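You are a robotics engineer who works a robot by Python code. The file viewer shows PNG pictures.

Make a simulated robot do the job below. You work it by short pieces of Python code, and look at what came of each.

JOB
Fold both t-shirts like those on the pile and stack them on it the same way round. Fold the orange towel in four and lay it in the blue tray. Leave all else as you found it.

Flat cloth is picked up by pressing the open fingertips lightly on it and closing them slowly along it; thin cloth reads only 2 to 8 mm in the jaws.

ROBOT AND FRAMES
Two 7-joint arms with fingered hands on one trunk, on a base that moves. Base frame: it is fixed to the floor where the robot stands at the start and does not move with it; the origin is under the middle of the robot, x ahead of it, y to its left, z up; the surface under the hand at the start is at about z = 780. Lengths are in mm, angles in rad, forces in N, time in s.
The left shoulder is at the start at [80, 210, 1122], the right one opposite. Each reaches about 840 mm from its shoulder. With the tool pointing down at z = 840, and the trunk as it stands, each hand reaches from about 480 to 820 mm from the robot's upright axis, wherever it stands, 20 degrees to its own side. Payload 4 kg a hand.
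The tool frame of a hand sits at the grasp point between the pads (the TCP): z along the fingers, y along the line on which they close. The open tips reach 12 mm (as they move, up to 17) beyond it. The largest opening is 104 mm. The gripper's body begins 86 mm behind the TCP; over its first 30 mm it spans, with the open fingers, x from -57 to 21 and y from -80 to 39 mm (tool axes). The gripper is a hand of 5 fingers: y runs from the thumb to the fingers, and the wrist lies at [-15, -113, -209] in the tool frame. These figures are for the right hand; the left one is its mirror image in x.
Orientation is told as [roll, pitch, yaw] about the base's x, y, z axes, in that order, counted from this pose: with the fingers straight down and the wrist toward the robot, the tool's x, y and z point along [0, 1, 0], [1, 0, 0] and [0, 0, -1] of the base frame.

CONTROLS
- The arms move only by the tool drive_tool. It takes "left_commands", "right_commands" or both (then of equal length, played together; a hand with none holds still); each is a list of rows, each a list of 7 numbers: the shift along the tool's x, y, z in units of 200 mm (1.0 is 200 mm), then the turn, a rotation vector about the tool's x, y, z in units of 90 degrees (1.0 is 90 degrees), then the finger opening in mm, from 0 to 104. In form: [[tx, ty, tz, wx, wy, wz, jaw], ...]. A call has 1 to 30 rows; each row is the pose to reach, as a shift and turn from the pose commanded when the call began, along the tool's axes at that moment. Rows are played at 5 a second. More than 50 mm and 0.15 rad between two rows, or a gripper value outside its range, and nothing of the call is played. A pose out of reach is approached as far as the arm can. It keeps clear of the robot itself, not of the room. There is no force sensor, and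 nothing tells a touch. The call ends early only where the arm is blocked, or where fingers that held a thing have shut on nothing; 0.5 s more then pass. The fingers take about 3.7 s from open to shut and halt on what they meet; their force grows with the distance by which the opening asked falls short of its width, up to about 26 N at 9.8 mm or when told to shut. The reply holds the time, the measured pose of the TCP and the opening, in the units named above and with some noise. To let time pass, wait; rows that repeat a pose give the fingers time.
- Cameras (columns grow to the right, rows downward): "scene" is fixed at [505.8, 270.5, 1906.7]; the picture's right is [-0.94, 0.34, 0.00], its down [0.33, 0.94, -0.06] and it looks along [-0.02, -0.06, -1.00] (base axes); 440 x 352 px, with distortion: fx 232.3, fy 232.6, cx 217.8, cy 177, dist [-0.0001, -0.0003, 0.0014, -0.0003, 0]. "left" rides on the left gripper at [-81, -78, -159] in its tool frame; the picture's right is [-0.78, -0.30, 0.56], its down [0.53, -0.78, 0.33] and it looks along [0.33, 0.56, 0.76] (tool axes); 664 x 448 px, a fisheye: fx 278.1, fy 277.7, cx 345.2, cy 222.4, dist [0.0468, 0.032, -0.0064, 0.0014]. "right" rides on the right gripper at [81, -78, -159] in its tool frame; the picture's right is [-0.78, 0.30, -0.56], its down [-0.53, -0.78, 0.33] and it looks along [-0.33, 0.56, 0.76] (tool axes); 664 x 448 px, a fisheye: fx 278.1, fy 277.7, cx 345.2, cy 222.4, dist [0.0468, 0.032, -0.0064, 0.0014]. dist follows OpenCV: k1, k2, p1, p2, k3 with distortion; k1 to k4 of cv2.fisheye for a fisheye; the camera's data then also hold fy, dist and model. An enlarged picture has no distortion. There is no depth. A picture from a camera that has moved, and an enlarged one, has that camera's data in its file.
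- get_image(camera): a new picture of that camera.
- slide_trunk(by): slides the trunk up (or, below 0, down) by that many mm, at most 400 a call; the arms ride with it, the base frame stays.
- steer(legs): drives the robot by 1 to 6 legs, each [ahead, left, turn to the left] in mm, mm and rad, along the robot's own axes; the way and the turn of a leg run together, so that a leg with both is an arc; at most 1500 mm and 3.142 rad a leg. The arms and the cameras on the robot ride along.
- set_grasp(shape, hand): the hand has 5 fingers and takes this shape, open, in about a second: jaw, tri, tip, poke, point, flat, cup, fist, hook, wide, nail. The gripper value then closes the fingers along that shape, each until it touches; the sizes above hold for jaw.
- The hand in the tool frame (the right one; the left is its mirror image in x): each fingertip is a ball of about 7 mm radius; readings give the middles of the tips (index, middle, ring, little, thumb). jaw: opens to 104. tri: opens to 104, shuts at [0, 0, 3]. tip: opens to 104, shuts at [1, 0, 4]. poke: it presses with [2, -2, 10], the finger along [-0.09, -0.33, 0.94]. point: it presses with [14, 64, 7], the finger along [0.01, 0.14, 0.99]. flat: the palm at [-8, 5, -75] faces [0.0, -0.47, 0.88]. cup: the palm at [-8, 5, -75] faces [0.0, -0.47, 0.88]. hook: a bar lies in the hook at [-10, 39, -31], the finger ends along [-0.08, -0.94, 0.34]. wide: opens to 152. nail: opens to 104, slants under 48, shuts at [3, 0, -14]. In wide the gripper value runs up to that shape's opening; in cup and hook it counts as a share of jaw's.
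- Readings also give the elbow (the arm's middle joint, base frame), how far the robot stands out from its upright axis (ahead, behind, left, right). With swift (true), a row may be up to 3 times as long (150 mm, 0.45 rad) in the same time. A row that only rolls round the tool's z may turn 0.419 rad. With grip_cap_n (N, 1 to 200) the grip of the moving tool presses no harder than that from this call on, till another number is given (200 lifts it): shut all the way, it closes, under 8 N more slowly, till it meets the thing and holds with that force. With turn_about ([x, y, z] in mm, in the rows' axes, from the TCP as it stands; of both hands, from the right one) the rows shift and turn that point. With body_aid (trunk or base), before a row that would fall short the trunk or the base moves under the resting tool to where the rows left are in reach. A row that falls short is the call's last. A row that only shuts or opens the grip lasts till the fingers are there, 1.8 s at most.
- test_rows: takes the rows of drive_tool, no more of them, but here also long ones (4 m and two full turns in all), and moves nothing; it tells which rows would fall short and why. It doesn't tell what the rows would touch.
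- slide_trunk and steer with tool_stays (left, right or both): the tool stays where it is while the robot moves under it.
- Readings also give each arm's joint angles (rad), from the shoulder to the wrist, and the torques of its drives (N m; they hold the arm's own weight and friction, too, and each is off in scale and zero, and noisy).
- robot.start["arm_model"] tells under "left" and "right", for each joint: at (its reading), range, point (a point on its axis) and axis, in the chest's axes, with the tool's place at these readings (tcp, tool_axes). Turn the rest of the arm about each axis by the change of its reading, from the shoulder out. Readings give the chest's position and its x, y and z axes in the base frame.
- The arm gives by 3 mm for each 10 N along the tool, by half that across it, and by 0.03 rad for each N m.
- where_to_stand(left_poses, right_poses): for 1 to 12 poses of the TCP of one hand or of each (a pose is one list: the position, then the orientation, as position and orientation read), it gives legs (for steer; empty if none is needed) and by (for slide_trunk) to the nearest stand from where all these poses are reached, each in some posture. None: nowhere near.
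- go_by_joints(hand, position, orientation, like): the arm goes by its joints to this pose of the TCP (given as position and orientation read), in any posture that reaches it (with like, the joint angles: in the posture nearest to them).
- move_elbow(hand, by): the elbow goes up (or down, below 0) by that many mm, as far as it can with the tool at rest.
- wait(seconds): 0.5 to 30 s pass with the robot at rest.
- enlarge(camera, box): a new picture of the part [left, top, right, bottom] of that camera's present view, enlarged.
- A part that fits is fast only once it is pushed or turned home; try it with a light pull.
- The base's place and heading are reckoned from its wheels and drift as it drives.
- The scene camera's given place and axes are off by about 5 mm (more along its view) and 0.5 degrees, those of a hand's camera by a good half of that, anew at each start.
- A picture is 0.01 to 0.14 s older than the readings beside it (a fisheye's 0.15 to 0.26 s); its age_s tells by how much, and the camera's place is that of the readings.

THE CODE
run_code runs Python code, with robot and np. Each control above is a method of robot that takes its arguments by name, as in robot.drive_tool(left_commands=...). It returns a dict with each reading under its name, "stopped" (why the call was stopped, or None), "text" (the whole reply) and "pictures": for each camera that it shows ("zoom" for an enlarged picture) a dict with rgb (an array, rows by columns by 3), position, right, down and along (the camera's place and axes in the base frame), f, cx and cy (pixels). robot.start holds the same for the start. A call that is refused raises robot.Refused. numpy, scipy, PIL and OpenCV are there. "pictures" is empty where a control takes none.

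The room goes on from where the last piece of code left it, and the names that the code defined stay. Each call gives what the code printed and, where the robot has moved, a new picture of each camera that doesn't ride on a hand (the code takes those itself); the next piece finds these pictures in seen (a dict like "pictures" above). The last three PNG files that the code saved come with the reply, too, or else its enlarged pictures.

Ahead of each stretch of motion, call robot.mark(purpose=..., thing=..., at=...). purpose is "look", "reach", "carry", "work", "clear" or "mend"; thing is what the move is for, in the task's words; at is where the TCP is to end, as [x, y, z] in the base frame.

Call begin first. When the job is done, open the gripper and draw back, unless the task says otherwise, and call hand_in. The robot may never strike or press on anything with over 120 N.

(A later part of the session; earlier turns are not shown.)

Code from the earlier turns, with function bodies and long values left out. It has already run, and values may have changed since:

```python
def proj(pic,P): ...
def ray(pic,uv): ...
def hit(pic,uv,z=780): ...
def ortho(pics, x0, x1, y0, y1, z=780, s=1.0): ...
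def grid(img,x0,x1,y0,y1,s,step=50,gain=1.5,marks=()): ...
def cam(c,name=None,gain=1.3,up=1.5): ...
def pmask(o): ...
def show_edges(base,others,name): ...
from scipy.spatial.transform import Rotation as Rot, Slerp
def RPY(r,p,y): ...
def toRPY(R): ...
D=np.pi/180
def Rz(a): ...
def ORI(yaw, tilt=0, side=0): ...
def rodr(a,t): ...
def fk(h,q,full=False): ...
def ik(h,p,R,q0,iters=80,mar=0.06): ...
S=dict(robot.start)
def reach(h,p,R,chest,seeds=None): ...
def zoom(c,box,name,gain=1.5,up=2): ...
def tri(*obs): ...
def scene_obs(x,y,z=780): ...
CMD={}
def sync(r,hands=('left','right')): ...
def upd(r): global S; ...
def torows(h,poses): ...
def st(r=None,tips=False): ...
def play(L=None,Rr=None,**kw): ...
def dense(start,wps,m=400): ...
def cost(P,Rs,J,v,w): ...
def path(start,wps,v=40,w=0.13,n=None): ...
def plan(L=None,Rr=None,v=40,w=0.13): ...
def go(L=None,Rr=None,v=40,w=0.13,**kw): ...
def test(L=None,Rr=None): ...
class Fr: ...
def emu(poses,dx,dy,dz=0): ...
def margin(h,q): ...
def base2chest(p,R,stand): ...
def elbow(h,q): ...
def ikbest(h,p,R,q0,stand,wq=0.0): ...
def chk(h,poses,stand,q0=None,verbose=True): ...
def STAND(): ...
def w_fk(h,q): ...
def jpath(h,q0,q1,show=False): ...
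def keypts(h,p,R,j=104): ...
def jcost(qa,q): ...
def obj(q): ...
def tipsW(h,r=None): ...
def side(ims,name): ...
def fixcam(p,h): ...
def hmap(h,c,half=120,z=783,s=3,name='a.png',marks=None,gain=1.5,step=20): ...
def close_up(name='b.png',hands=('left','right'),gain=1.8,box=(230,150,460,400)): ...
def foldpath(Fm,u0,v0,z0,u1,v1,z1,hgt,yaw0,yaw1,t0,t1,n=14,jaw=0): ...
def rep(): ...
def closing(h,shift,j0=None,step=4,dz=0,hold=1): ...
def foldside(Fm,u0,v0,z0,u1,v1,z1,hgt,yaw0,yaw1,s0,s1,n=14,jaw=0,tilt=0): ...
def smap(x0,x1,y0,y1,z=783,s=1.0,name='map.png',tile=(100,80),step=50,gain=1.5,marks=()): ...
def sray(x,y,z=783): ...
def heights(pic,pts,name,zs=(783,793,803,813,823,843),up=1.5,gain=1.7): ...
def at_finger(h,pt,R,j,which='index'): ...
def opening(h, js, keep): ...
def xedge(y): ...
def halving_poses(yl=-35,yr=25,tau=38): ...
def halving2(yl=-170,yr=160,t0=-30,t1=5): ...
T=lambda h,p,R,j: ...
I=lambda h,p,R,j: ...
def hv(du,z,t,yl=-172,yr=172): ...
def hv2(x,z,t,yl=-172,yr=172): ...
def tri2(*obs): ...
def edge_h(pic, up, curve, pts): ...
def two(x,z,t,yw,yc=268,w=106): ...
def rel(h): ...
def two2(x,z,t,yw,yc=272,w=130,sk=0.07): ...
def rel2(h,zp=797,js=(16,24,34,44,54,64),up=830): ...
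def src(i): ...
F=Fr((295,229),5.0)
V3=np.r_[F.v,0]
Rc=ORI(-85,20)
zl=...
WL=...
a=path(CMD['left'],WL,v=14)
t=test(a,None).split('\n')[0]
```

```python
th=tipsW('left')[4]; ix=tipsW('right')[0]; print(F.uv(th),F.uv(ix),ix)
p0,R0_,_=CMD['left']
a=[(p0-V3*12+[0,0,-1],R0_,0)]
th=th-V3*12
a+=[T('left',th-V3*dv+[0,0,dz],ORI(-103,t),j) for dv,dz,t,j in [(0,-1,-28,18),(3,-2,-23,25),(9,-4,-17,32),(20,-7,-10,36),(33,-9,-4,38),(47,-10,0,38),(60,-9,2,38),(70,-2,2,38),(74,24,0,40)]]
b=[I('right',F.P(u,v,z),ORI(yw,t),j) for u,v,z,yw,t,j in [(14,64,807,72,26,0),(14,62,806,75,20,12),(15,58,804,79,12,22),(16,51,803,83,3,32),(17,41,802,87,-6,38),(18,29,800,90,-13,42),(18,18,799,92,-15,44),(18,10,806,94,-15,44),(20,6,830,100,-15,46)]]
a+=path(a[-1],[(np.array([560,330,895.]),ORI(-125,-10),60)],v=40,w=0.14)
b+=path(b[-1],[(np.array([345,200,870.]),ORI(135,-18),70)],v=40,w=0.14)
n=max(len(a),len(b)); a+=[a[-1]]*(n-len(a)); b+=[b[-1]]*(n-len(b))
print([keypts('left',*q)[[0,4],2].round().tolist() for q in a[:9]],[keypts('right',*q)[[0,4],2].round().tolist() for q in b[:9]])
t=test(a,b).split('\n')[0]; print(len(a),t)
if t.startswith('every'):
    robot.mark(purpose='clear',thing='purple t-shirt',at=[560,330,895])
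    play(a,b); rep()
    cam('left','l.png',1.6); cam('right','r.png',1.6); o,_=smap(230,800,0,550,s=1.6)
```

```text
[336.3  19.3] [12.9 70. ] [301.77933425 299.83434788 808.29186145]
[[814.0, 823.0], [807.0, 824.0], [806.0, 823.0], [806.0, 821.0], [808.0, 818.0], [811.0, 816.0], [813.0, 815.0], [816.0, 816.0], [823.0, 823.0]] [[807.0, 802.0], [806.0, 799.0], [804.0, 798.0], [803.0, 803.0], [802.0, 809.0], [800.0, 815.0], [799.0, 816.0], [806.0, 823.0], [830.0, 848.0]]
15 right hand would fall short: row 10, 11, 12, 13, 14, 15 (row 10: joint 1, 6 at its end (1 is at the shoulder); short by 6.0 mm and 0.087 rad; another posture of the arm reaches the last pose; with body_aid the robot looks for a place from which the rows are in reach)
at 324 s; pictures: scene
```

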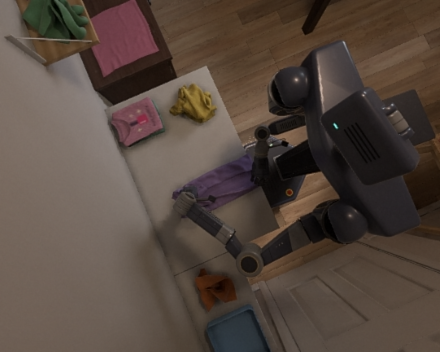

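```python
st(); print([ (j['range']) for j in robot.start['arm_model']['right']['joints']] if 'joints' in robot.start['arm_model']['right'] else robot.start['arm_model']['right'].keys())
b0=b[:9]
for wp in ([(np.array([360,170,880.]),ORI(100,0),60)],[(np.array([380,150,890.]),ORI(95,5),60),(np.array([400,170,890.]),ORI(140,-10),70),(np.array([350,170,850.]),ORI(176,-25),90)]):
    bb=b0+path(b0[-1],wp,w=0.14); print(len(bb),test(None,bb).split('\n')[0][:300])
```

```text
left [628.4 273.  821.6] rpy [ 1.000e-01  2.990e+01 -1.031e+02] grip 12.5 err [-0.1  0.8 -0.4] q [ 0.1   1.31 -1.55  1.06  1.42 -1.38 -0.85] elb [ 485.  520. 1089.]
right [305.8 289.8 809.9] rpy [ -0.2 -29.9  70.2] grip 0.0 err [ 0.2 -1.4 -0.1] q [ 0.3  -0.93 -0.27  2.18  1.02 -1.2  -1.75] elb [ -43.  118. 1004.]
t 324.1 base [119.5, 258.8, 0.004] chest [121.5, 259.1, 1166.9] stopped None
dict_keys(['at', 'range', 'point', 'axis', 'slides', 'tcp', 'tool_axes'])
11 every row is in reach
23 right hand would fall short: row 14, 15, 16, 17, 18, 19, 20, 21, 22, 23 (row 14: joint 1 at its end (1 is at the shoulder); short by 7.0 mm and 0.14 rad; another posture of the arm reaches the last pose; with body_aid the robot looks for a place from which the rows are in reach)
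at 324 s; pictures: scene
```

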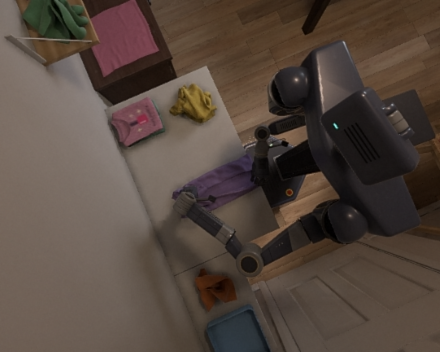

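```python
am=robot.start['arm_model']['right']; print(np.round(am['range'],2))
end=[(np.array([400,170,880.]),ORI(140,-10),70),(np.array([330,170,820.]),ORI(176,-25),90)]
for mid in ([(np.array([450,150,900.]),ORI(80,5),60)],[(np.array([500,150,900.]),ORI(80,0),60)],[(np.array([560,170,900.]),ORI(80,0),60)],[(np.array([420,60,900.]),ORI(70,10),60)],[(np.array([480,40,900.]),ORI(70,10),60)],[(np.array([450,240,900.]),ORI(85,0),60)],[(np.array([520,260,900.]),ORI(85,0),60),(np.array([520,220,900.]),ORI(130,-10),60)]):
    bb=b0+path(b0[-1],mid+end,w=0.14); print(mid[0][0],len(bb),test(None,bb).split('\n')[0][:200])
```

```text
[[-1.87  1.87]
 [-1.15  2.16]
 [-2.57  2.57]
 [ 0.03  2.57]
 [-2.86  2.86]
 [-2.01  2.01]
 [-3.    3.  ]]
[450. 150. 900.] 26 right hand would fall short: row 10, 11, 12, 13, 14, 15, 16, 17, 18, 19, 20, 21, 22, 23, 24, 25, 26 (row 10: joint 1, 6 at its end (1 is at the shoulder); short by 20.0 mm and 0.035 rad; another postu
[500. 150. 900.] 27 right hand would fall short: row 10, 11, 12, 13, 14, 15, 16, 17, 18, 19, 20, 21, 22, 23, 24, 25, 26, 27 (row 10: joint 1, 6 at its end (1 is at the shoulder); short by 27.0 mm and 0.035 rad; another p
[560. 170. 900.] 28 right hand would fall short: row 10, 11, 12, 13, 14, 15, 16, 17, 18, 19, 20, 21, 22, 23, 24, 25, 26, 27, 28 (row 10: joint 1, 6 at its end (1 is at the shoulder); short by 29.0 mm and 0.035 rad; anoth
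[420.  60. 900.] 29 right hand would fall short: row 20, 21, 22, 23, 24, 25, 26, 27, 28, 29 (row 20: joint 1 at its end (1 is at the shoulder); short by 9.0 mm and 0.07 rad; another posture of the arm reaches the last po
[480.  40. 900.] 30 right hand would fall short: row 20, 21, 22, 23, 24, 25, 26, 27, 28, 29, 30 (row 20: joint 1, 2 at its end (1 is at the shoulder); short by 3.0 mm and 0.017 rad; another posture of the arm reaches the
[450. 240. 900.] 25 right hand would fall short: row 10, 11, 12, 13, 14, 15, 16, 17, 18, 19, 20, 21, 22, 23, 24, 25 (row 10: joint 1, 6 at its end (1 is at the shoulder); short by 30.0 mm and 0.052 rad; another posture o
[520. 260. 900.] 29 right hand would fall short: row 10, 11, 12, 13, 14, 15, 16, 17, 18, 19, 20, 21, 22, 23, 24, 25, 26, 27, 28, 29 (row 10: joint 1, 6 at its end (1 is at the shoulder); short by 30.0 mm and 0.035 rad; a
at 324 s; pictures: scene
```

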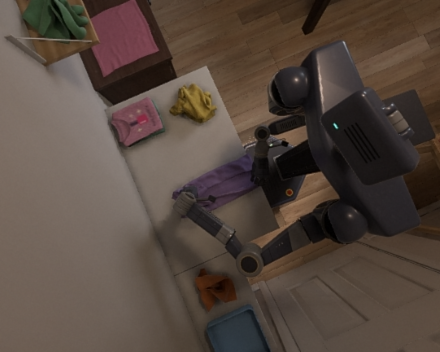

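```python
def loc(p,R):
    c=np.array(S['chest position']); Q=np.array(S['chest axes']).T; return Q.T@(np.array(p)-c),Q.T@R
def sim(h,poses,q=None):
    q=np.array(S[h+'_joint angles']) if q is None else q; out=[]
    for p,R,*_ in poses:
        q,ok=ik(h,*loc(p,R),q,mar=0.02); out.append((q.copy(),ok))
    return out
qs=sim('right',b0)
for q,ok in qs: print(q.round(2),ok,w_fk('right',q)[2][3].round())
qN,ok=ik('right',*loc([350,170,860],ORI(140,-15)),np.array([1.3,1.1,-1.5,2.2,1.3,-1.2,-0.2])); print('N',qN.round(2),ok,w_fk('right',qN)[2][3].round())
for s in np.linspace(0,1,11):
    q=qs[-1][0]*(1-s)+qN*s; p,R,P=w_fk('right',q); print(round(s,1),p.round(),(np.array(toRPY(R))/D).round(),'elb',P[3].round(),'minz',keypts('right',p,R,50)[:,2].min().round())
```

```text
[ 0.3  -0.89 -0.3   2.21  0.9  -1.23 -1.65] True [-36. 113. 992.]
[ 0.29 -0.83 -0.36  2.25  0.73 -1.29 -1.53] True [-26. 107. 978.]
[ 0.28 -0.73 -0.47  2.28  0.52 -1.4  -1.36] True [ -6.  98. 954.]
[ 0.28 -0.59 -0.62  2.3   0.32 -1.55 -1.2 ] True [ 24.  86. 926.]
[ 0.28 -0.43 -0.77  2.28  0.18 -1.71 -1.06] True [ 64.  73. 900.]
[ 0.28 -0.3  -0.88  2.26  0.12 -1.84 -0.97] True [ 98.  61. 884.]
[ 0.28 -0.28 -0.87  2.26  0.13 -1.89 -1.  ] True [104.  59. 882.]
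[ 0.29 -0.25 -0.85  2.28  0.16 -1.93 -1.04] True [111.  59. 880.]
[-1.85 -0.14  1.16  2.3   0.5  -1.99 -0.77] False [196.  -4. 871.]
N [ 0.73  1.21 -1.76  2.2   1.48 -1.42 -0.96] True [ 398. -153. 1063.]
0.0 [325. 210. 841.] [ -0.  15. 100.] elb [196.  -4. 871.] minz 829.0
0.1 [297. 274. 868.] [  1.   2. 105.] elb [185.  34. 867.] minz 863.0
0.2 [287. 332. 915.] [ -4. -11. 111.] elb [195.  73. 867.] minz 907.0
0.3 [289. 372. 970.] [-13. -19. 119.] elb [224. 104. 872.] minz 958.0
0.4 [ 295.  394. 1017.] [-24. -22. 128.] elb [267. 120. 883.] minz 1004.0
0.5 [ 301.  401. 1044.] [-33. -19. 136.] elb [318. 116. 899.] minz 1033.0
0.6 [ 311.  395. 1044.] [-38. -11. 141.] elb [368.  89. 921.] minz 1036.0
0.7 [ 325.  373. 1016.] [-36.  -2. 143.] elb [407.  42. 949.] minz 1010.0
0.8 [345. 330. 967.] [-28.   7. 144.] elb [428. -19. 983.] minz 957.0
0.9 [358. 261. 910.] [-16.  12. 143.] elb [ 425.  -88. 1021.] minz 898.0
1.0 [350. 170. 860.] [ -0.  15. 140.] elb [ 398. -153. 1063.] minz 848.0
at 324 s; pictures: none, as the robot has not moved
```

```python
from scipy.optimize import minimize
q8=qs[7][0]
def jpath(h,qa,qb,n,jaw=46,bend=None):
    out=[]
    for s in np.linspace(0,1,n+1)[1:]:
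        q=qa*(1-s)+qb*s+(0 if bend is None else np.array(bend)*np.sin(np.pi*s)); p,R,P=w_fk(h,q); out.append((p,R,jaw,q))
    return out
# a chain of poses with the shoulder crossing zero at constant q1, the tool kept near a short lift
def fit(q2,q1,ptar,Rtar,q0):
    def f(x):
        q=np.r_[q1,q2,x]; p,R,P=w_fk('right',q)
        return np.sum((p-ptar)**2)/40**2+np.sum(Rot.from_matrix(R@Rtar.T).as_rotvec()**2)/0.35**2+0.3*np.sum((x-q0[2:])**2)
    r=minimize(f,q0[2:],bounds=[(lo+.08,hi-.08) for lo,hi in am['range'][2:]]); return np.r_[q1,q2,r.x]
q=q8; chain=[]
for k,(q2,q1) in enumerate([(-0.13,0.3),(0,0.32),(0.13,0.35),(0.27,0.42),(0.42,0.5),(0.58,0.6),(0.75,0.68),(0.9,0.72),(1.05,0.75)]):
    q=fit(q2,q1,np.array([325+8*k,235-4*k,845+6*min(k,5)]),ORI(92+3*k,-8),q); p,R,P=w_fk('right',q); chain.append((p,R,46))
    print(q.round(2),p.round(),(np.array(toRPY(R))/D).round(),'elb',P[3].round())
bb=b0[:8]+path(b0[7],chain,v=40,w=0.14)
bb+=path(bb[-1],[(np.array([350,170,870.]),ORI(150,-15),70),(np.array([330,170,830.]),ORI(176,-25),90)],w=0.14)
print(len(bb),test(None,bb).split('\n')[0][:300])
```

```text
[ 0.3  -0.13 -0.9   2.31  0.33 -1.93 -0.85] [329. 239. 844.] [-0.  9. 92.] elb [147.  48. 871.]
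[ 0.32  0.   -0.97  2.26  0.42 -1.93 -0.77] [343. 247. 849.] [-1.  9. 93.] elb [184.  36. 867.]
[ 0.35  0.13 -1.04  2.23  0.52 -1.93 -0.7 ] [352. 251. 855.] [-2.  9. 96.] elb [221.  22. 868.]
[ 0.42  0.27 -1.14  2.21  0.67 -1.93 -0.63] [357. 248. 862.] [ -1.  10. 100.] elb [259.   2. 875.]
[ 0.5   0.42 -1.22  2.19  0.85 -1.93 -0.59] [361. 234. 870.] [  0.  11. 104.] elb [293. -24. 890.]
[ 0.6   0.58 -1.3   2.18  1.05 -1.87 -0.58] [366. 218. 878.] [  1.  11. 108.] elb [322. -58. 913.]
[ 0.68  0.75 -1.42  2.15  1.19 -1.72 -0.6 ] [374. 213. 877.] [  1.  11. 111.] elb [345. -94. 945.]
[ 0.72  0.9  -1.5   2.13  1.31 -1.59 -0.64] [381. 208. 876.] [  1.  10. 113.] elb [ 363. -121.  979.]
[ 0.75  1.05 -1.58  2.1   1.43 -1.45 -0.7 ] [389. 203. 875.] [  0.   9. 116.] elb [ 377. -144. 1017.]
21 every row is in reach
at 324 s; pictures: scene
```

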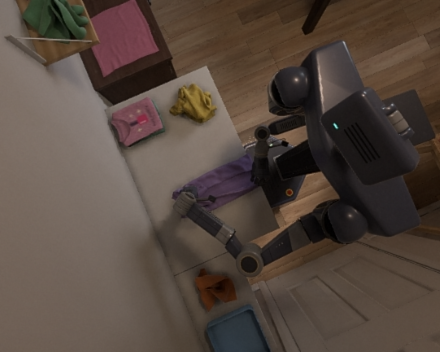

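```python
b=bb[:-3]
aa=a[:10]+path(a[9],[(np.array([540,330,895.]),ORI(-120,-10),60),(np.array([420,345,885.]),ORI(-150,-16),76)],n=len(b)-10)
t=test(aa,b).split('\n')[0]; print(len(aa),len(b),t)
if t.startswith('every'):
    robot.mark(purpose='clear',thing='purple t-shirt',at=[420,345,885])
    play(aa,b); st()
    cam('left','l.png',1.6); cam('right','r.png',1.6); o,_=smap(230,800,0,550,s=1.6)
```

```text
20 18 every row is in reach
Traceback (most recent call last):
  File "code133", line 6, in <module>
    play(aa,b); st()
    ~~~~^^^^^^
  File "code9", line 32, in play
    r=robot.drive_tool(**a,**kw); upd(r)
Refused: row 3 steps farther than a row can; nothing moved
at 324 s; pictures: scene
```

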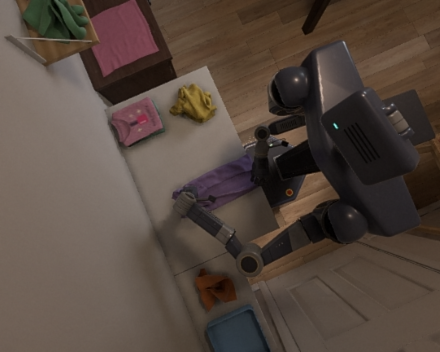

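```python
def fine(h,poses,start=None,v=48,w=0.145):
    prev=start or CMD[h]; out=[]
    for q in poses:
        d=np.linalg.norm(np.array(q[0])-prev[0]); an=Rot.from_matrix(q[1]@prev[1].T).magnitude()
        n=int(max(1,np.ceil(d/v),np.ceil(an/w)))
        if n>1:
            sl=Slerp([0,1],Rot.from_matrix([prev[1],q[1]]))
            for k in range(1,n): f=k/n; out.append((prev[0]*(1-f)+np.array(q[0])*f,sl(f).as_matrix(),prev[2]*(1-f)+q[2]*f))
        out.append((np.array(q[0],float),q[1],q[2])); prev=out[-1]
    return out
def pad(a,b):
    if a and b:
        n=max(len(a),len(b)); return a+[a[-1]]*(n-len(a)), b+[b[-1]]*(n-len(b))
    return a,b
def run(a,b,purpose=None,thing=None,**kw):
    a=fine('left',a) if a else None; b=fine('right',b) if b else None; a,b=pad(a,b)
    t=test(a,b).split('\n')[0]
    if not t.startswith('every'): print('NOT PLAYED',t); return False
    if purpose: robot.mark(purpose=purpose,thing=thing,at=np.round((a or b)[-1][0]).tolist())
    r=play(a,b,**kw); print(len(a or b),'rows'); return not r['stopped']
if run(aa,b,'clear','purple t-shirt'):
    st(); cam('left','l.png',1.6); cam('right','r.png',1.6); o,_=smap(230,800,0,550,s=1.6)
```

```text
21 rows
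left [420.5 346.2 884.8] rpy [   0.    16.1 -150.2] grip 75.4 err [ 0.5  1.2 -0.2] q [ 0.62  1.25 -1.56  1.98  1.62 -1.6  -1.26] elb [ 419.  651. 1071.]
right [347.  168.5 867.8] rpy [ -0.4  16.4 154.1] grip 72.3 err [ 0.8 -1.5  0.3] q [ 0.69  0.86 -1.55  2.21  1.33 -1.86 -1.18] elb [ 363. -110.  970.]
t 329.0 base [119.5, 258.8, 0.004] chest [122.4, 259.3, 1166.8] stopped None
at 329 s; pictures: scene, l.png, r.png, map.png
```

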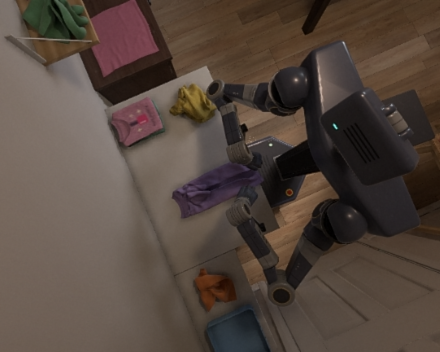

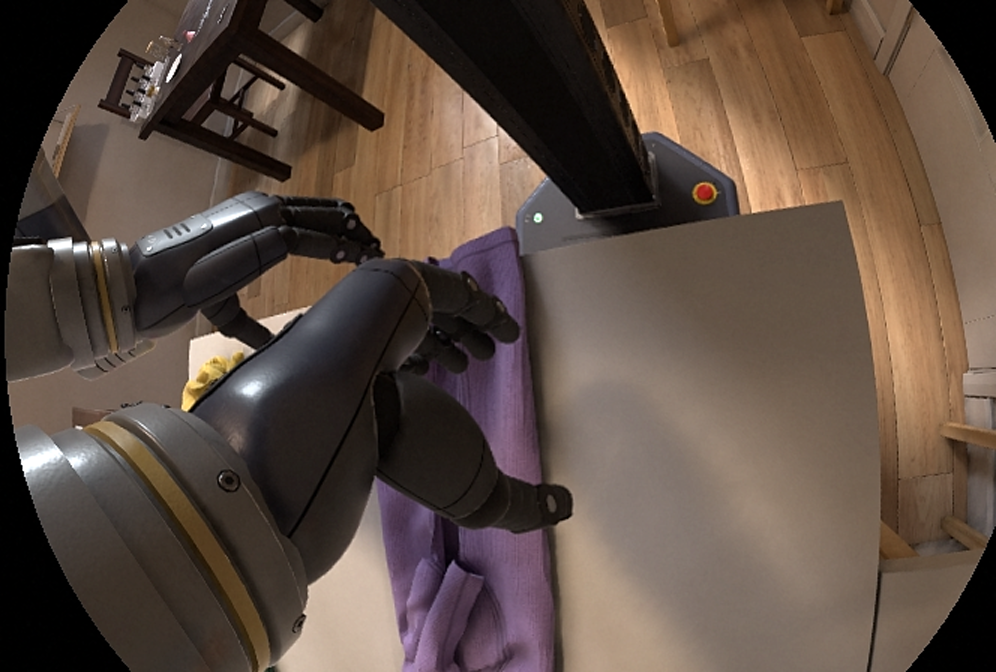

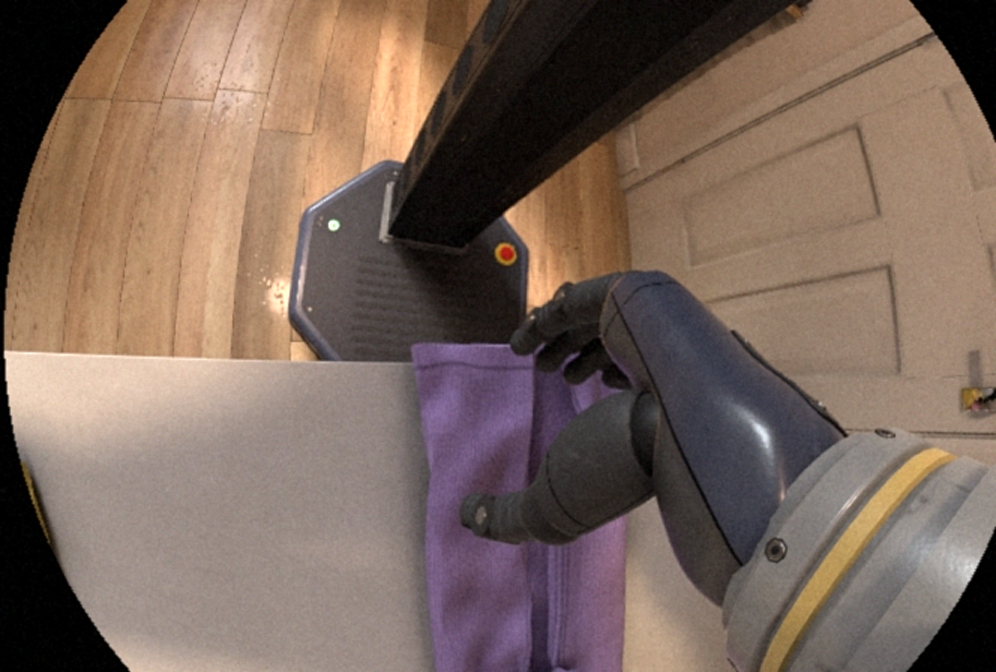

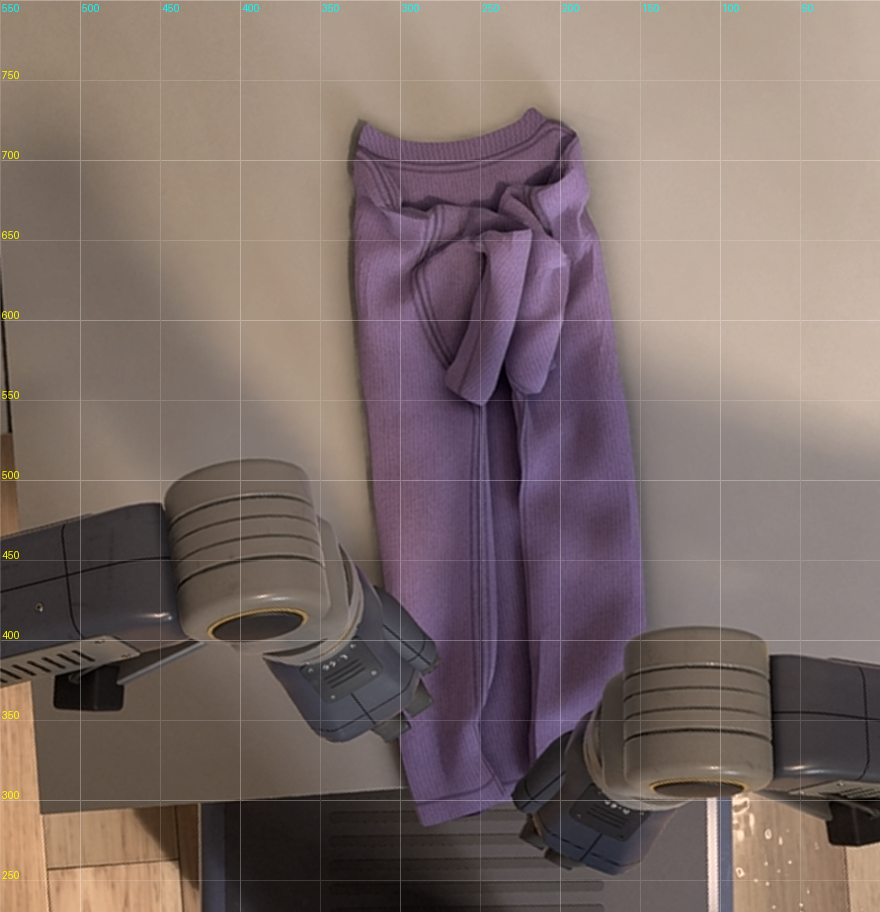

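```python
zl=fixcam(zoom('left',[240,340,380,448],'a.png',2.0,1.3),'left')
o,_=smap(500,760,130,360,s=4,step=20,tile=(56,50),gain=1.8)
```

```text
at 329 s; pictures: a.png, map.png
```

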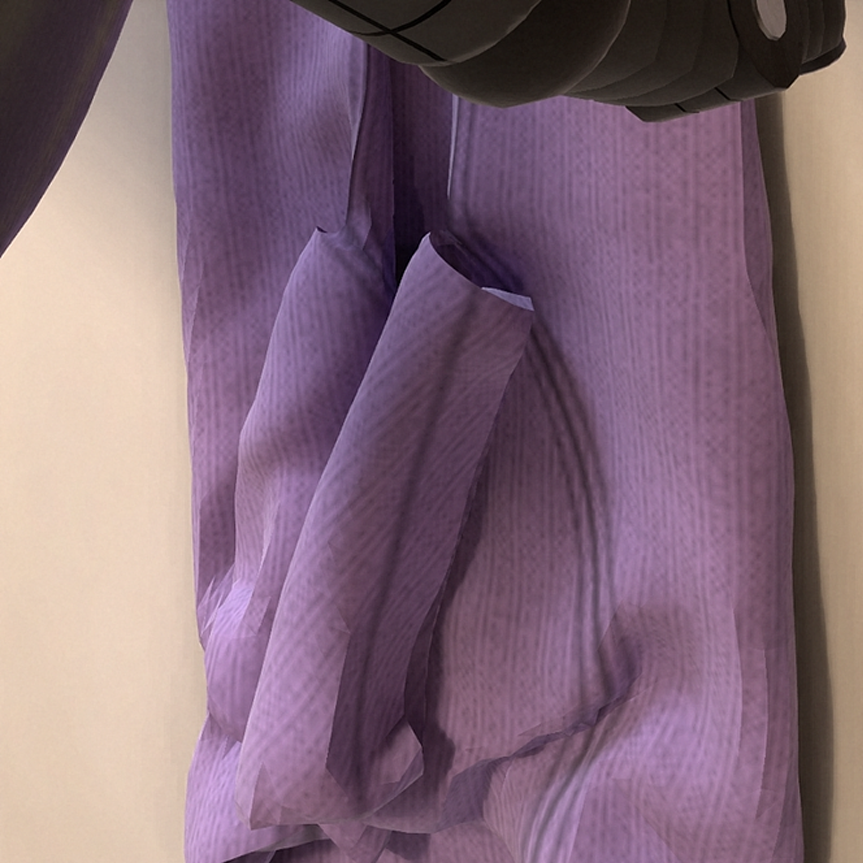

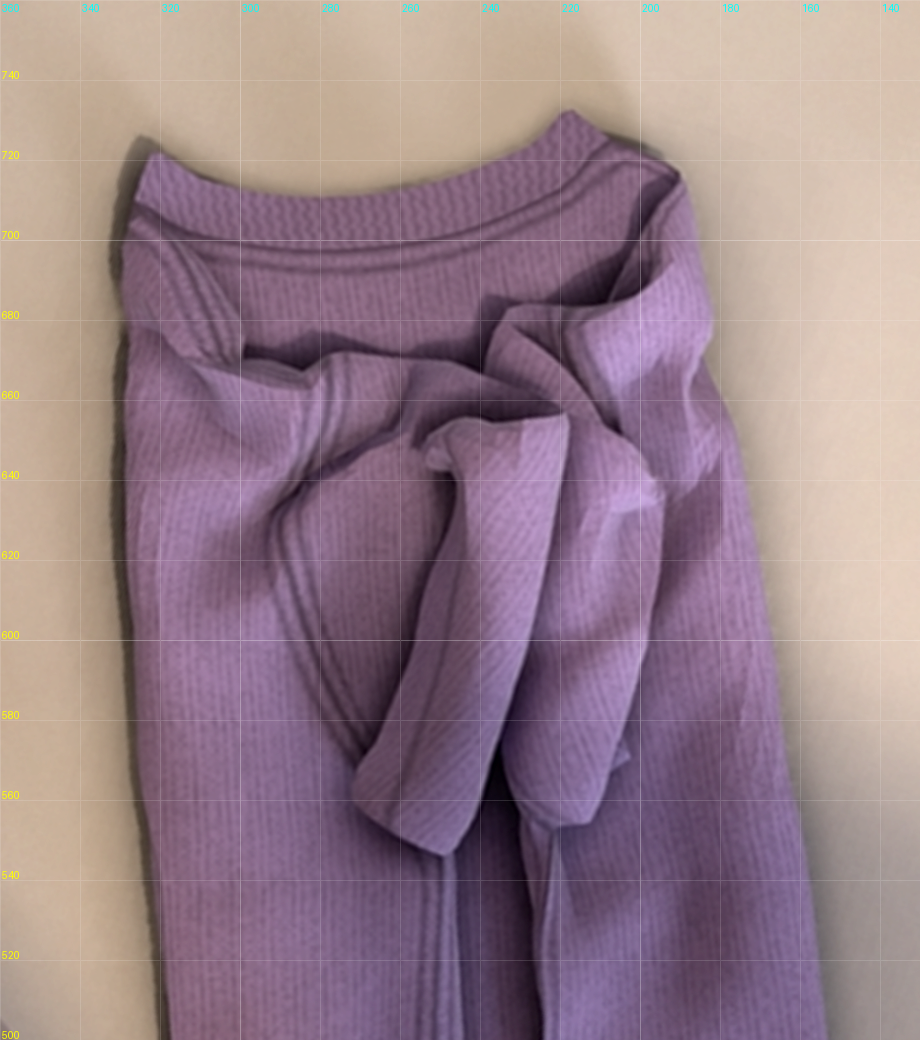

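```python
for m,uv in [((656,218),(248,826)),((546,249),(430,233)),((560,271),(533,305)),((554,213),(317,229)),((636,195),(215,610)),((645,253),(422,745))]:
    print(m,tri2(m,(zl,uv,1.3)))
```

```text
(656, 218) (array([652.7, 222.2, 826.5]), [3.4, 3.4])
(546, 249) (array([545.9, 249.7, 805.1]), [0.7, 0.7])
(560, 271) (array([559.6, 271. , 796.9]), [0.2, 0.2])
(554, 213) (array([554.2, 214.3, 800. ]), [1.0, 1.0])
(636, 195) (array([633.7, 197.2, 809.8]), [0.9, 0.9])
(645, 253) (array([642.1, 253.4, 808.7]), [0.3, 0.3])
at 329 s; pictures: none, as the robot has not moved
```

```python
Rl=ORI(-85,0); Rr=ORI(95,0)
a=path(CMD['left'],[(np.array([560,330,875.]),ORI(-108,-6),30),(np.array([632,299,835.]),Rl,14),(np.array([636,298,808.]),Rl,14)],w=0.14)
b=path(CMD['right'],[(np.array([500,165,870.]),ORI(115,-6),30),(np.array([585,180,830.]),Rr,14),(np.array([590,181,803.]),Rr,14)],n=len(a))
a+=[(np.array([636,298,800.]),Rl,14),(np.array([636,298,796.5]),Rl,14)]; b+=[(np.array([590,181,796.]),Rr,14),(np.array([590,181,793.5]),Rr,14)]
a+=path(a[-1],[(np.array([639,336,796.5]),Rl,14)],n=4); b+=path(b[-1],[(np.array([590,177,793.5]),Rr,14)],n=4)
a+=path(a[-1],[(np.array([638,340,815.]),Rl,16),(np.array([560,365,875.]),ORI(-105,-8),40)],w=0.14); b+=path(b[-1],[(np.array([590,176,815.]),Rr,16),(np.array([510,130,875.]),ORI(115,-8),40)],w=0.14)
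if run(a,b,'work','purple t-shirt'):
    rep(); o,_=smap(230,800,0,550,s=1.6)
```

```text
20 rows
l z 875.1 err [0.3 0.5 0.1] g 37.4 tipz [867.  867.3 870.3 883.  875.6] tq [-0.53, 9.94, 4.87, 1.2, 0.54, 0.39, -0.02]
r z 875.4 err [-0.2 -1.1  0.4] g 39.5 tipz [867.5 866.8 871.3 883.  876.2] tq [0.67, 9.04, 4.4, 3.02, 0.54, 0.38, 0.17]
at 334 s; pictures: scene, map.png
```

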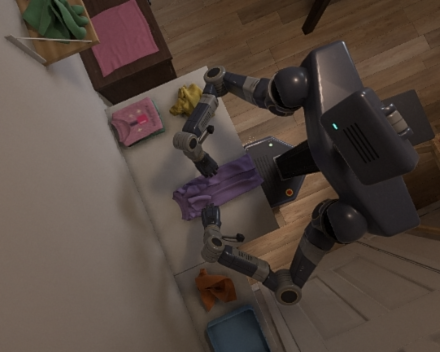

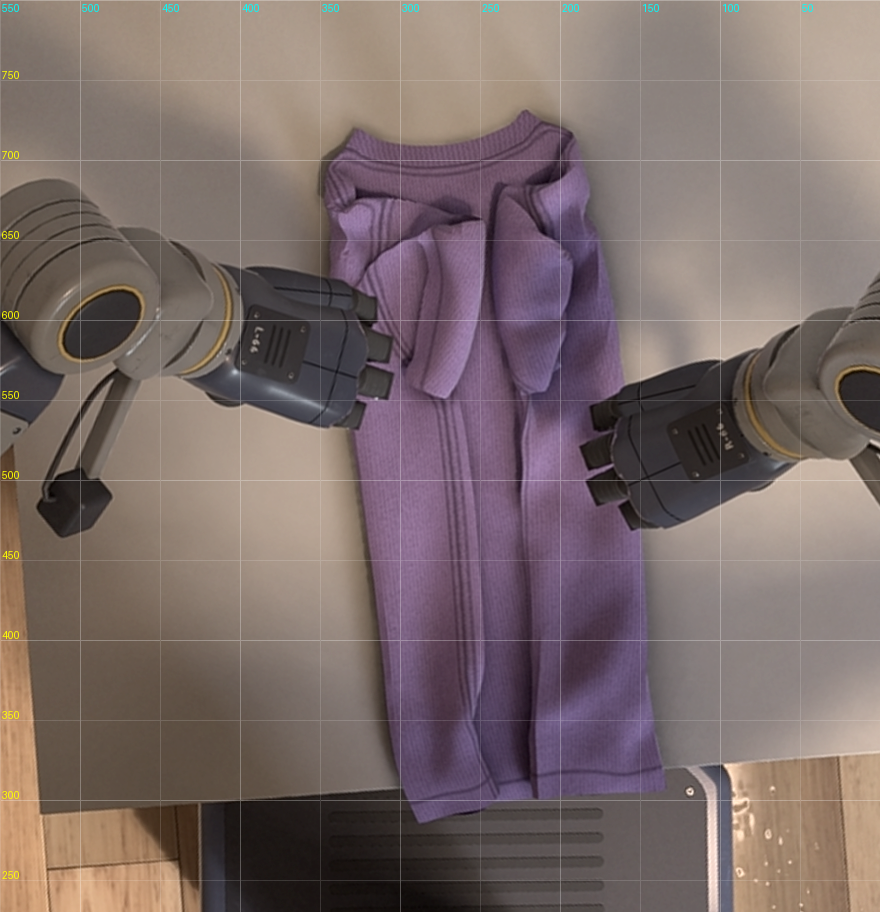

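```python
RL=ORI(-167,-25); RR=ORI(177,-25); yl,yr=278,148; el,er=xedge(yl),xedge(yr)
a=path(CMD['left'],[(np.array([400,310,872.]),ORI(-145,-18),76),I('left',[el-46,yl-6,800],RL,90)],w=0.14)
b=path(CMD['right'],[(np.array([380,150,865.]),ORI(155,-18),76),T('right',[er+46,yr+8,803],RR,90)],w=0.14)
a,b=pad(a,b)
b+=[T('right',[er+46,yr+8,791],RR,90),T('right',[er+39,yr+8,791],RR,90),T('right',[er+33,yr+8,791],RR,90),T('right',[er+34,yr+7,800],RR,90),I('right',[er-42,yr,760],RR,90)]
a+=path(a[-1],[I('left',[el-44,yl-4,762],RL,90)],n=5)
if run(a,b,'reach','purple t-shirt hem'):
    rep(); side([hmap('left',(310,250),half=80,z=783,name=None),hmap('right',(320,180),half=80,z=783,name=None)],'a.png')
```

```text
14 rows
l z 786.9 err [ 0.9  0.4 -0.9] g 91.8 tipz [761.3 761.1 764.8 779.5 806.4] tq [-0.62, 6.65, 3.65, 2.54, 0.3, 0.28, -0.04]
r z 786.3 err [-0.2 -1.7  0.5] g 90.0 tipz [760.9 760.1 763.1 780.9 806. ] tq [0.64, 4.99, 2.49, 4.84, 0.19, 0.06, 0.2]
at 337 s; pictures: scene, a.png
```

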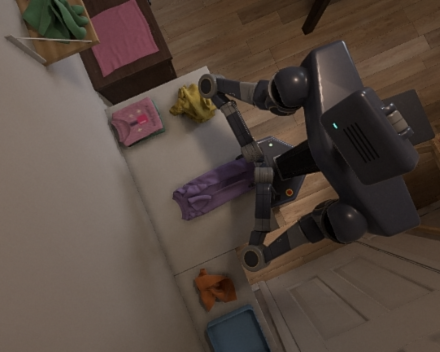

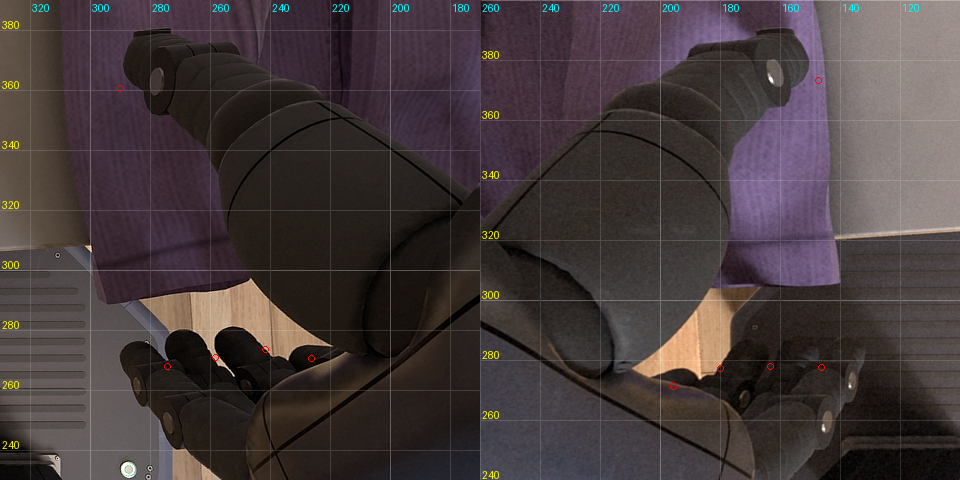

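```python
yl,yr=282,153; el,er=xedge(yl),xedge(yr)
a=[I('left',p,RL,j) for p,j in [([el-31,yl-2,762],88),([el-22,yl,769],84),([el-14,yl,779],78),([el-7,yl,791],68)]]
b=[I('right',p,RR,j) for p,j in [([er-29,yr,762],88),([er-18,yr,768],84),([er-11,yr,779],78),([er-4,yr,791],68)]]
for j in (61,54,47,40,33,26,19,13,7,0,0,0):
    p,R,_=I('left',[el-4,yl,793.5],RL,max(j,2)); a.append((p,R,j)); p,R,_=I('right',[er-2,yr,793.5],RR,max(j,2)); b.append((p,R,j))
if run(a,b,'reach','purple t-shirt hem',grip_cap_n=8):
    rep(); close_up('a.png',gain=2.6); print(CMD['left'][0],CMD['right'][0])
```

```text
16 rows
l z 800.4 err [ 0.2  1.3 -0.3] g 0.0 tipz [794.  793.6 800.4 810.9 802.2] tq [-0.83, 6.12, 4.74, 1.95, -0.3, 1.07, 0.14]
r z 801.1 err [-0.2 -1.5  0.4] g 0.0 tipz [794.1 793.2 802.1 811.7 800.1] tq [0.63, 4.52, 3.54, 4.43, 0.18, 1.1, 0.27]
[312.904733   277.5064425  800.71748637] [323.30291808 158.67707361 800.71748637]
at 341 s; pictures: scene, a.png
```

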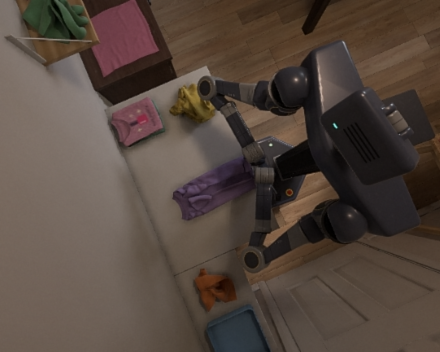

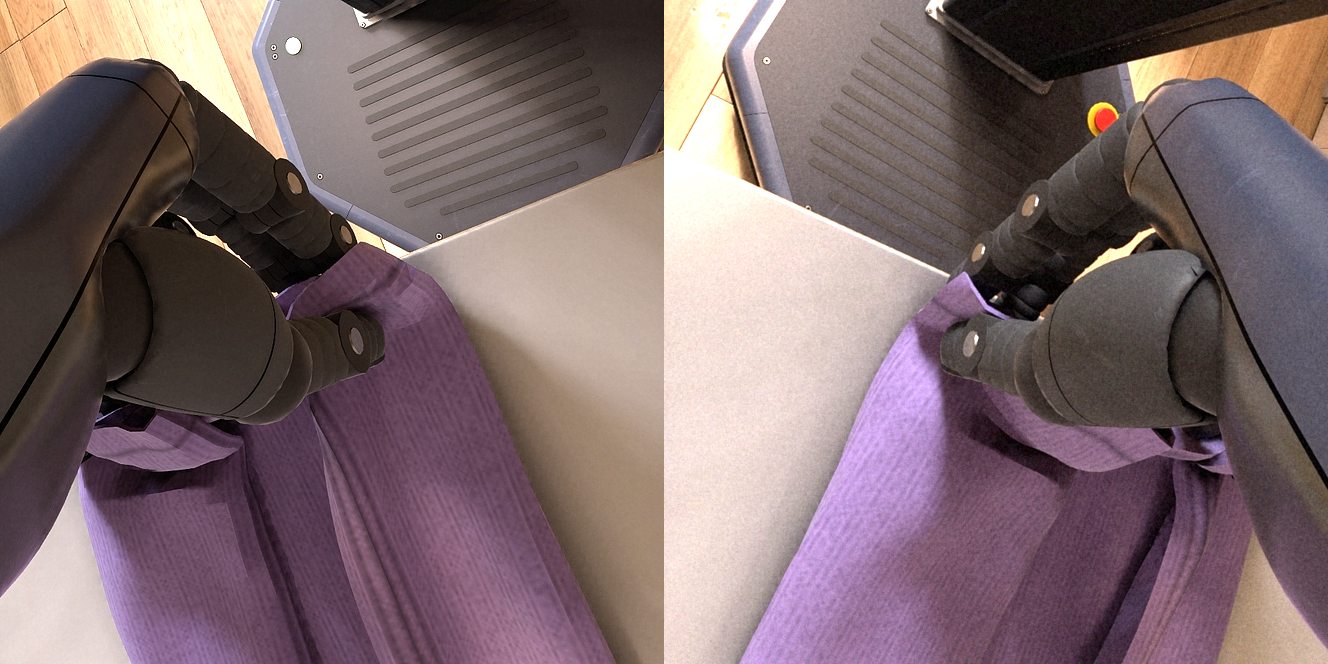

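```python
pL0=CMD['left'][0].copy(); pR0=CMD['right'][0].copy()
U=np.array([np.cos(7*D),np.sin(7*D),0]); Vv=np.array([-U[1],U[0],0])
def hv(du,z,t,yl=-165,yr=179,sp=0):
    return (np.r_[(pL0+U*du+Vv*sp)[:2],z],ORI(yl,t),0),(np.r_[(pR0+U*du-Vv*sp)[:2],z],ORI(yr,t),0)
W=[hv(2,850,-25),hv(6,915,-22,sp=1),hv(20,958,-18,sp=2),hv(100,965,-14,sp=3),hv(178,945,-12,sp=3)]
a,b=plan([w[0] for w in W],[w[1] for w in W],v=28)
if run(a,b,'work','purple t-shirt'):
    rep(); cam('left','l.png',1.6); cam('right','r.png',1.6); o,_=smap(230,800,0,550,s=1.6)
```

```text
12 rows
l z 945.5 err [-0.5  0.4  0.5] g 0.0 tipz [939.9 939.9 945.4 956.8 943.9] tq [-0.23, 10.17, 4.61, 0.17, 0.42, -0.08, 0.06]
r z 944.9 err [-0.9 -0.9 -0.1] g 0.0 tipz [938.  938.6 943.9 956.5 941.6] tq [1.6, 11.79, 4.87, 0.52, 0.34, -0.1, 0.19]
at 344 s; pictures: scene, l.png, r.png, map.png
```

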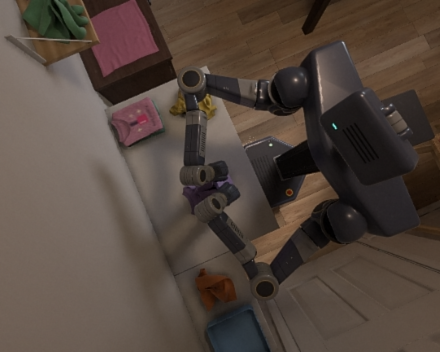

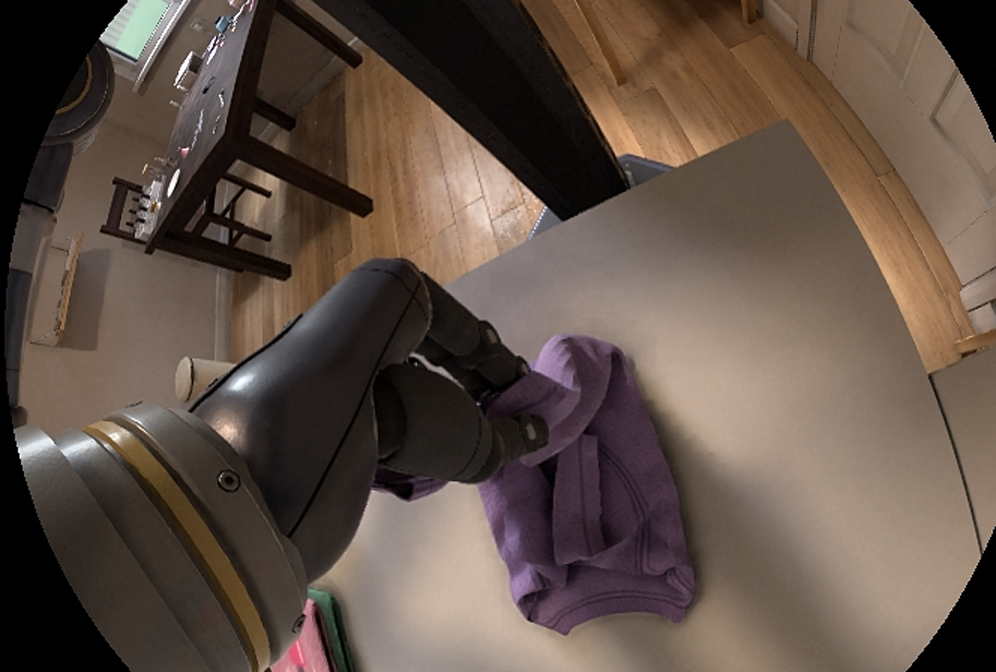

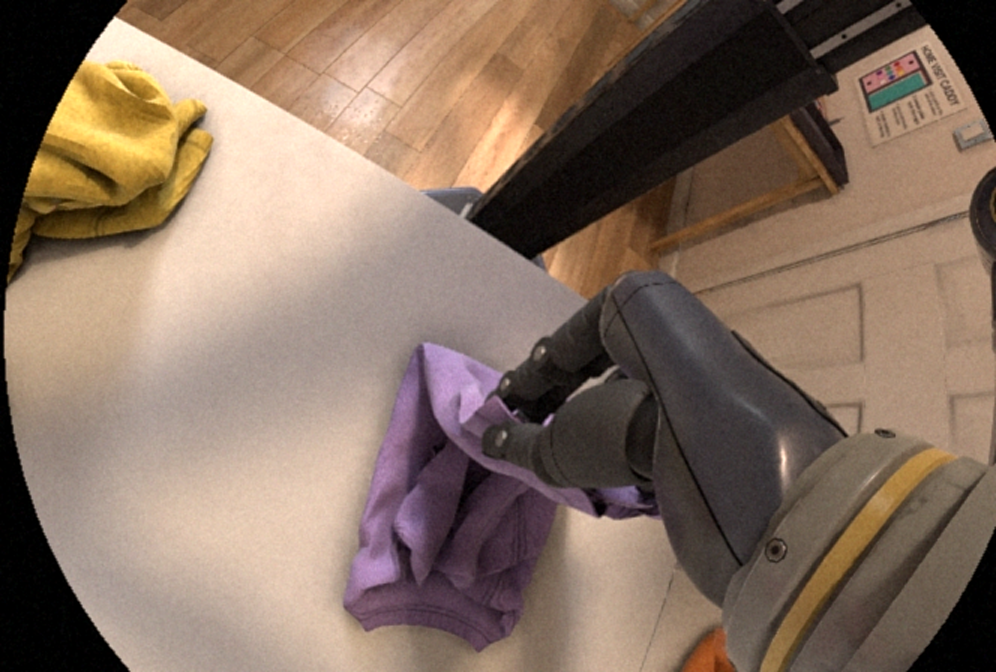

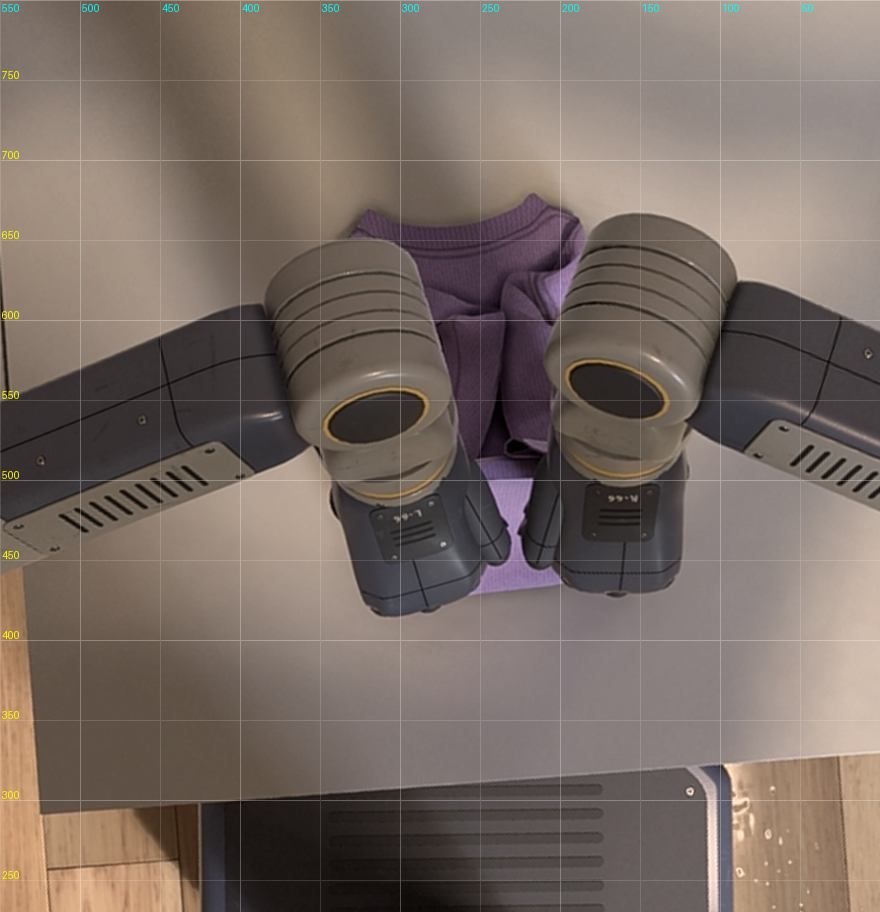

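```python
def hv2(du,z,t,dv):
    l,r=hv(du,z,t,sp=3); return (l[0]+Vv*dv,l[1],0),(r[0]+Vv*dv,r[1],0)
for tend in (6,0,-6,-12):
    W2=[hv2(245,902,-7+tend*0.3,2),hv2(300,852,-3+tend*0.7,3),hv2(324,820,tend,4)]
    a,b=plan([w[0] for w in W2],[w[1] for w in W2],v=22)
    t=test(a,b).split('\n')[0]; print(tend,len(a),t[:200])
    if t.startswith('every'): break
if run(a,b,'work','purple t-shirt'):
    st(); cam('left','l.png',1.6); cam('right','r.png',1.6); o,_=smap(230,800,0,550,s=1.6)
```

```text
6 9 right hand would fall short: row 9 (row 9: joint 6 at its end (1 is at the shoulder); short by 18.0 mm and 0.035 rad; no clear posture reaches the last pose from here; it does with the base 100.0 mm a
0 9 every row is in reach
9 rows
left [635.3 324.4 820.3] rpy [   0.     0.2 -164.9] grip 0.0 err [1.7 0.5 0.3] q [-0.01  1.3  -1.44  0.44  1.76 -1.86 -2.4 ] elb [ 488.  487. 1084.]
right [645.7 199.  820. ] rpy [  0.2   0.  179.1] grip 0.0 err [ 0.9 -0.2 -0. ] q [-0.2   1.35 -1.62  0.17  1.83 -1.93 -2.73] elb [ 491.   87. 1101.]
t 347.1 base [119.5, 258.8, 0.004] chest [123.9, 259.3, 1166.7] stopped None
at 347 s; pictures: scene, l.png, r.png, map.png
```

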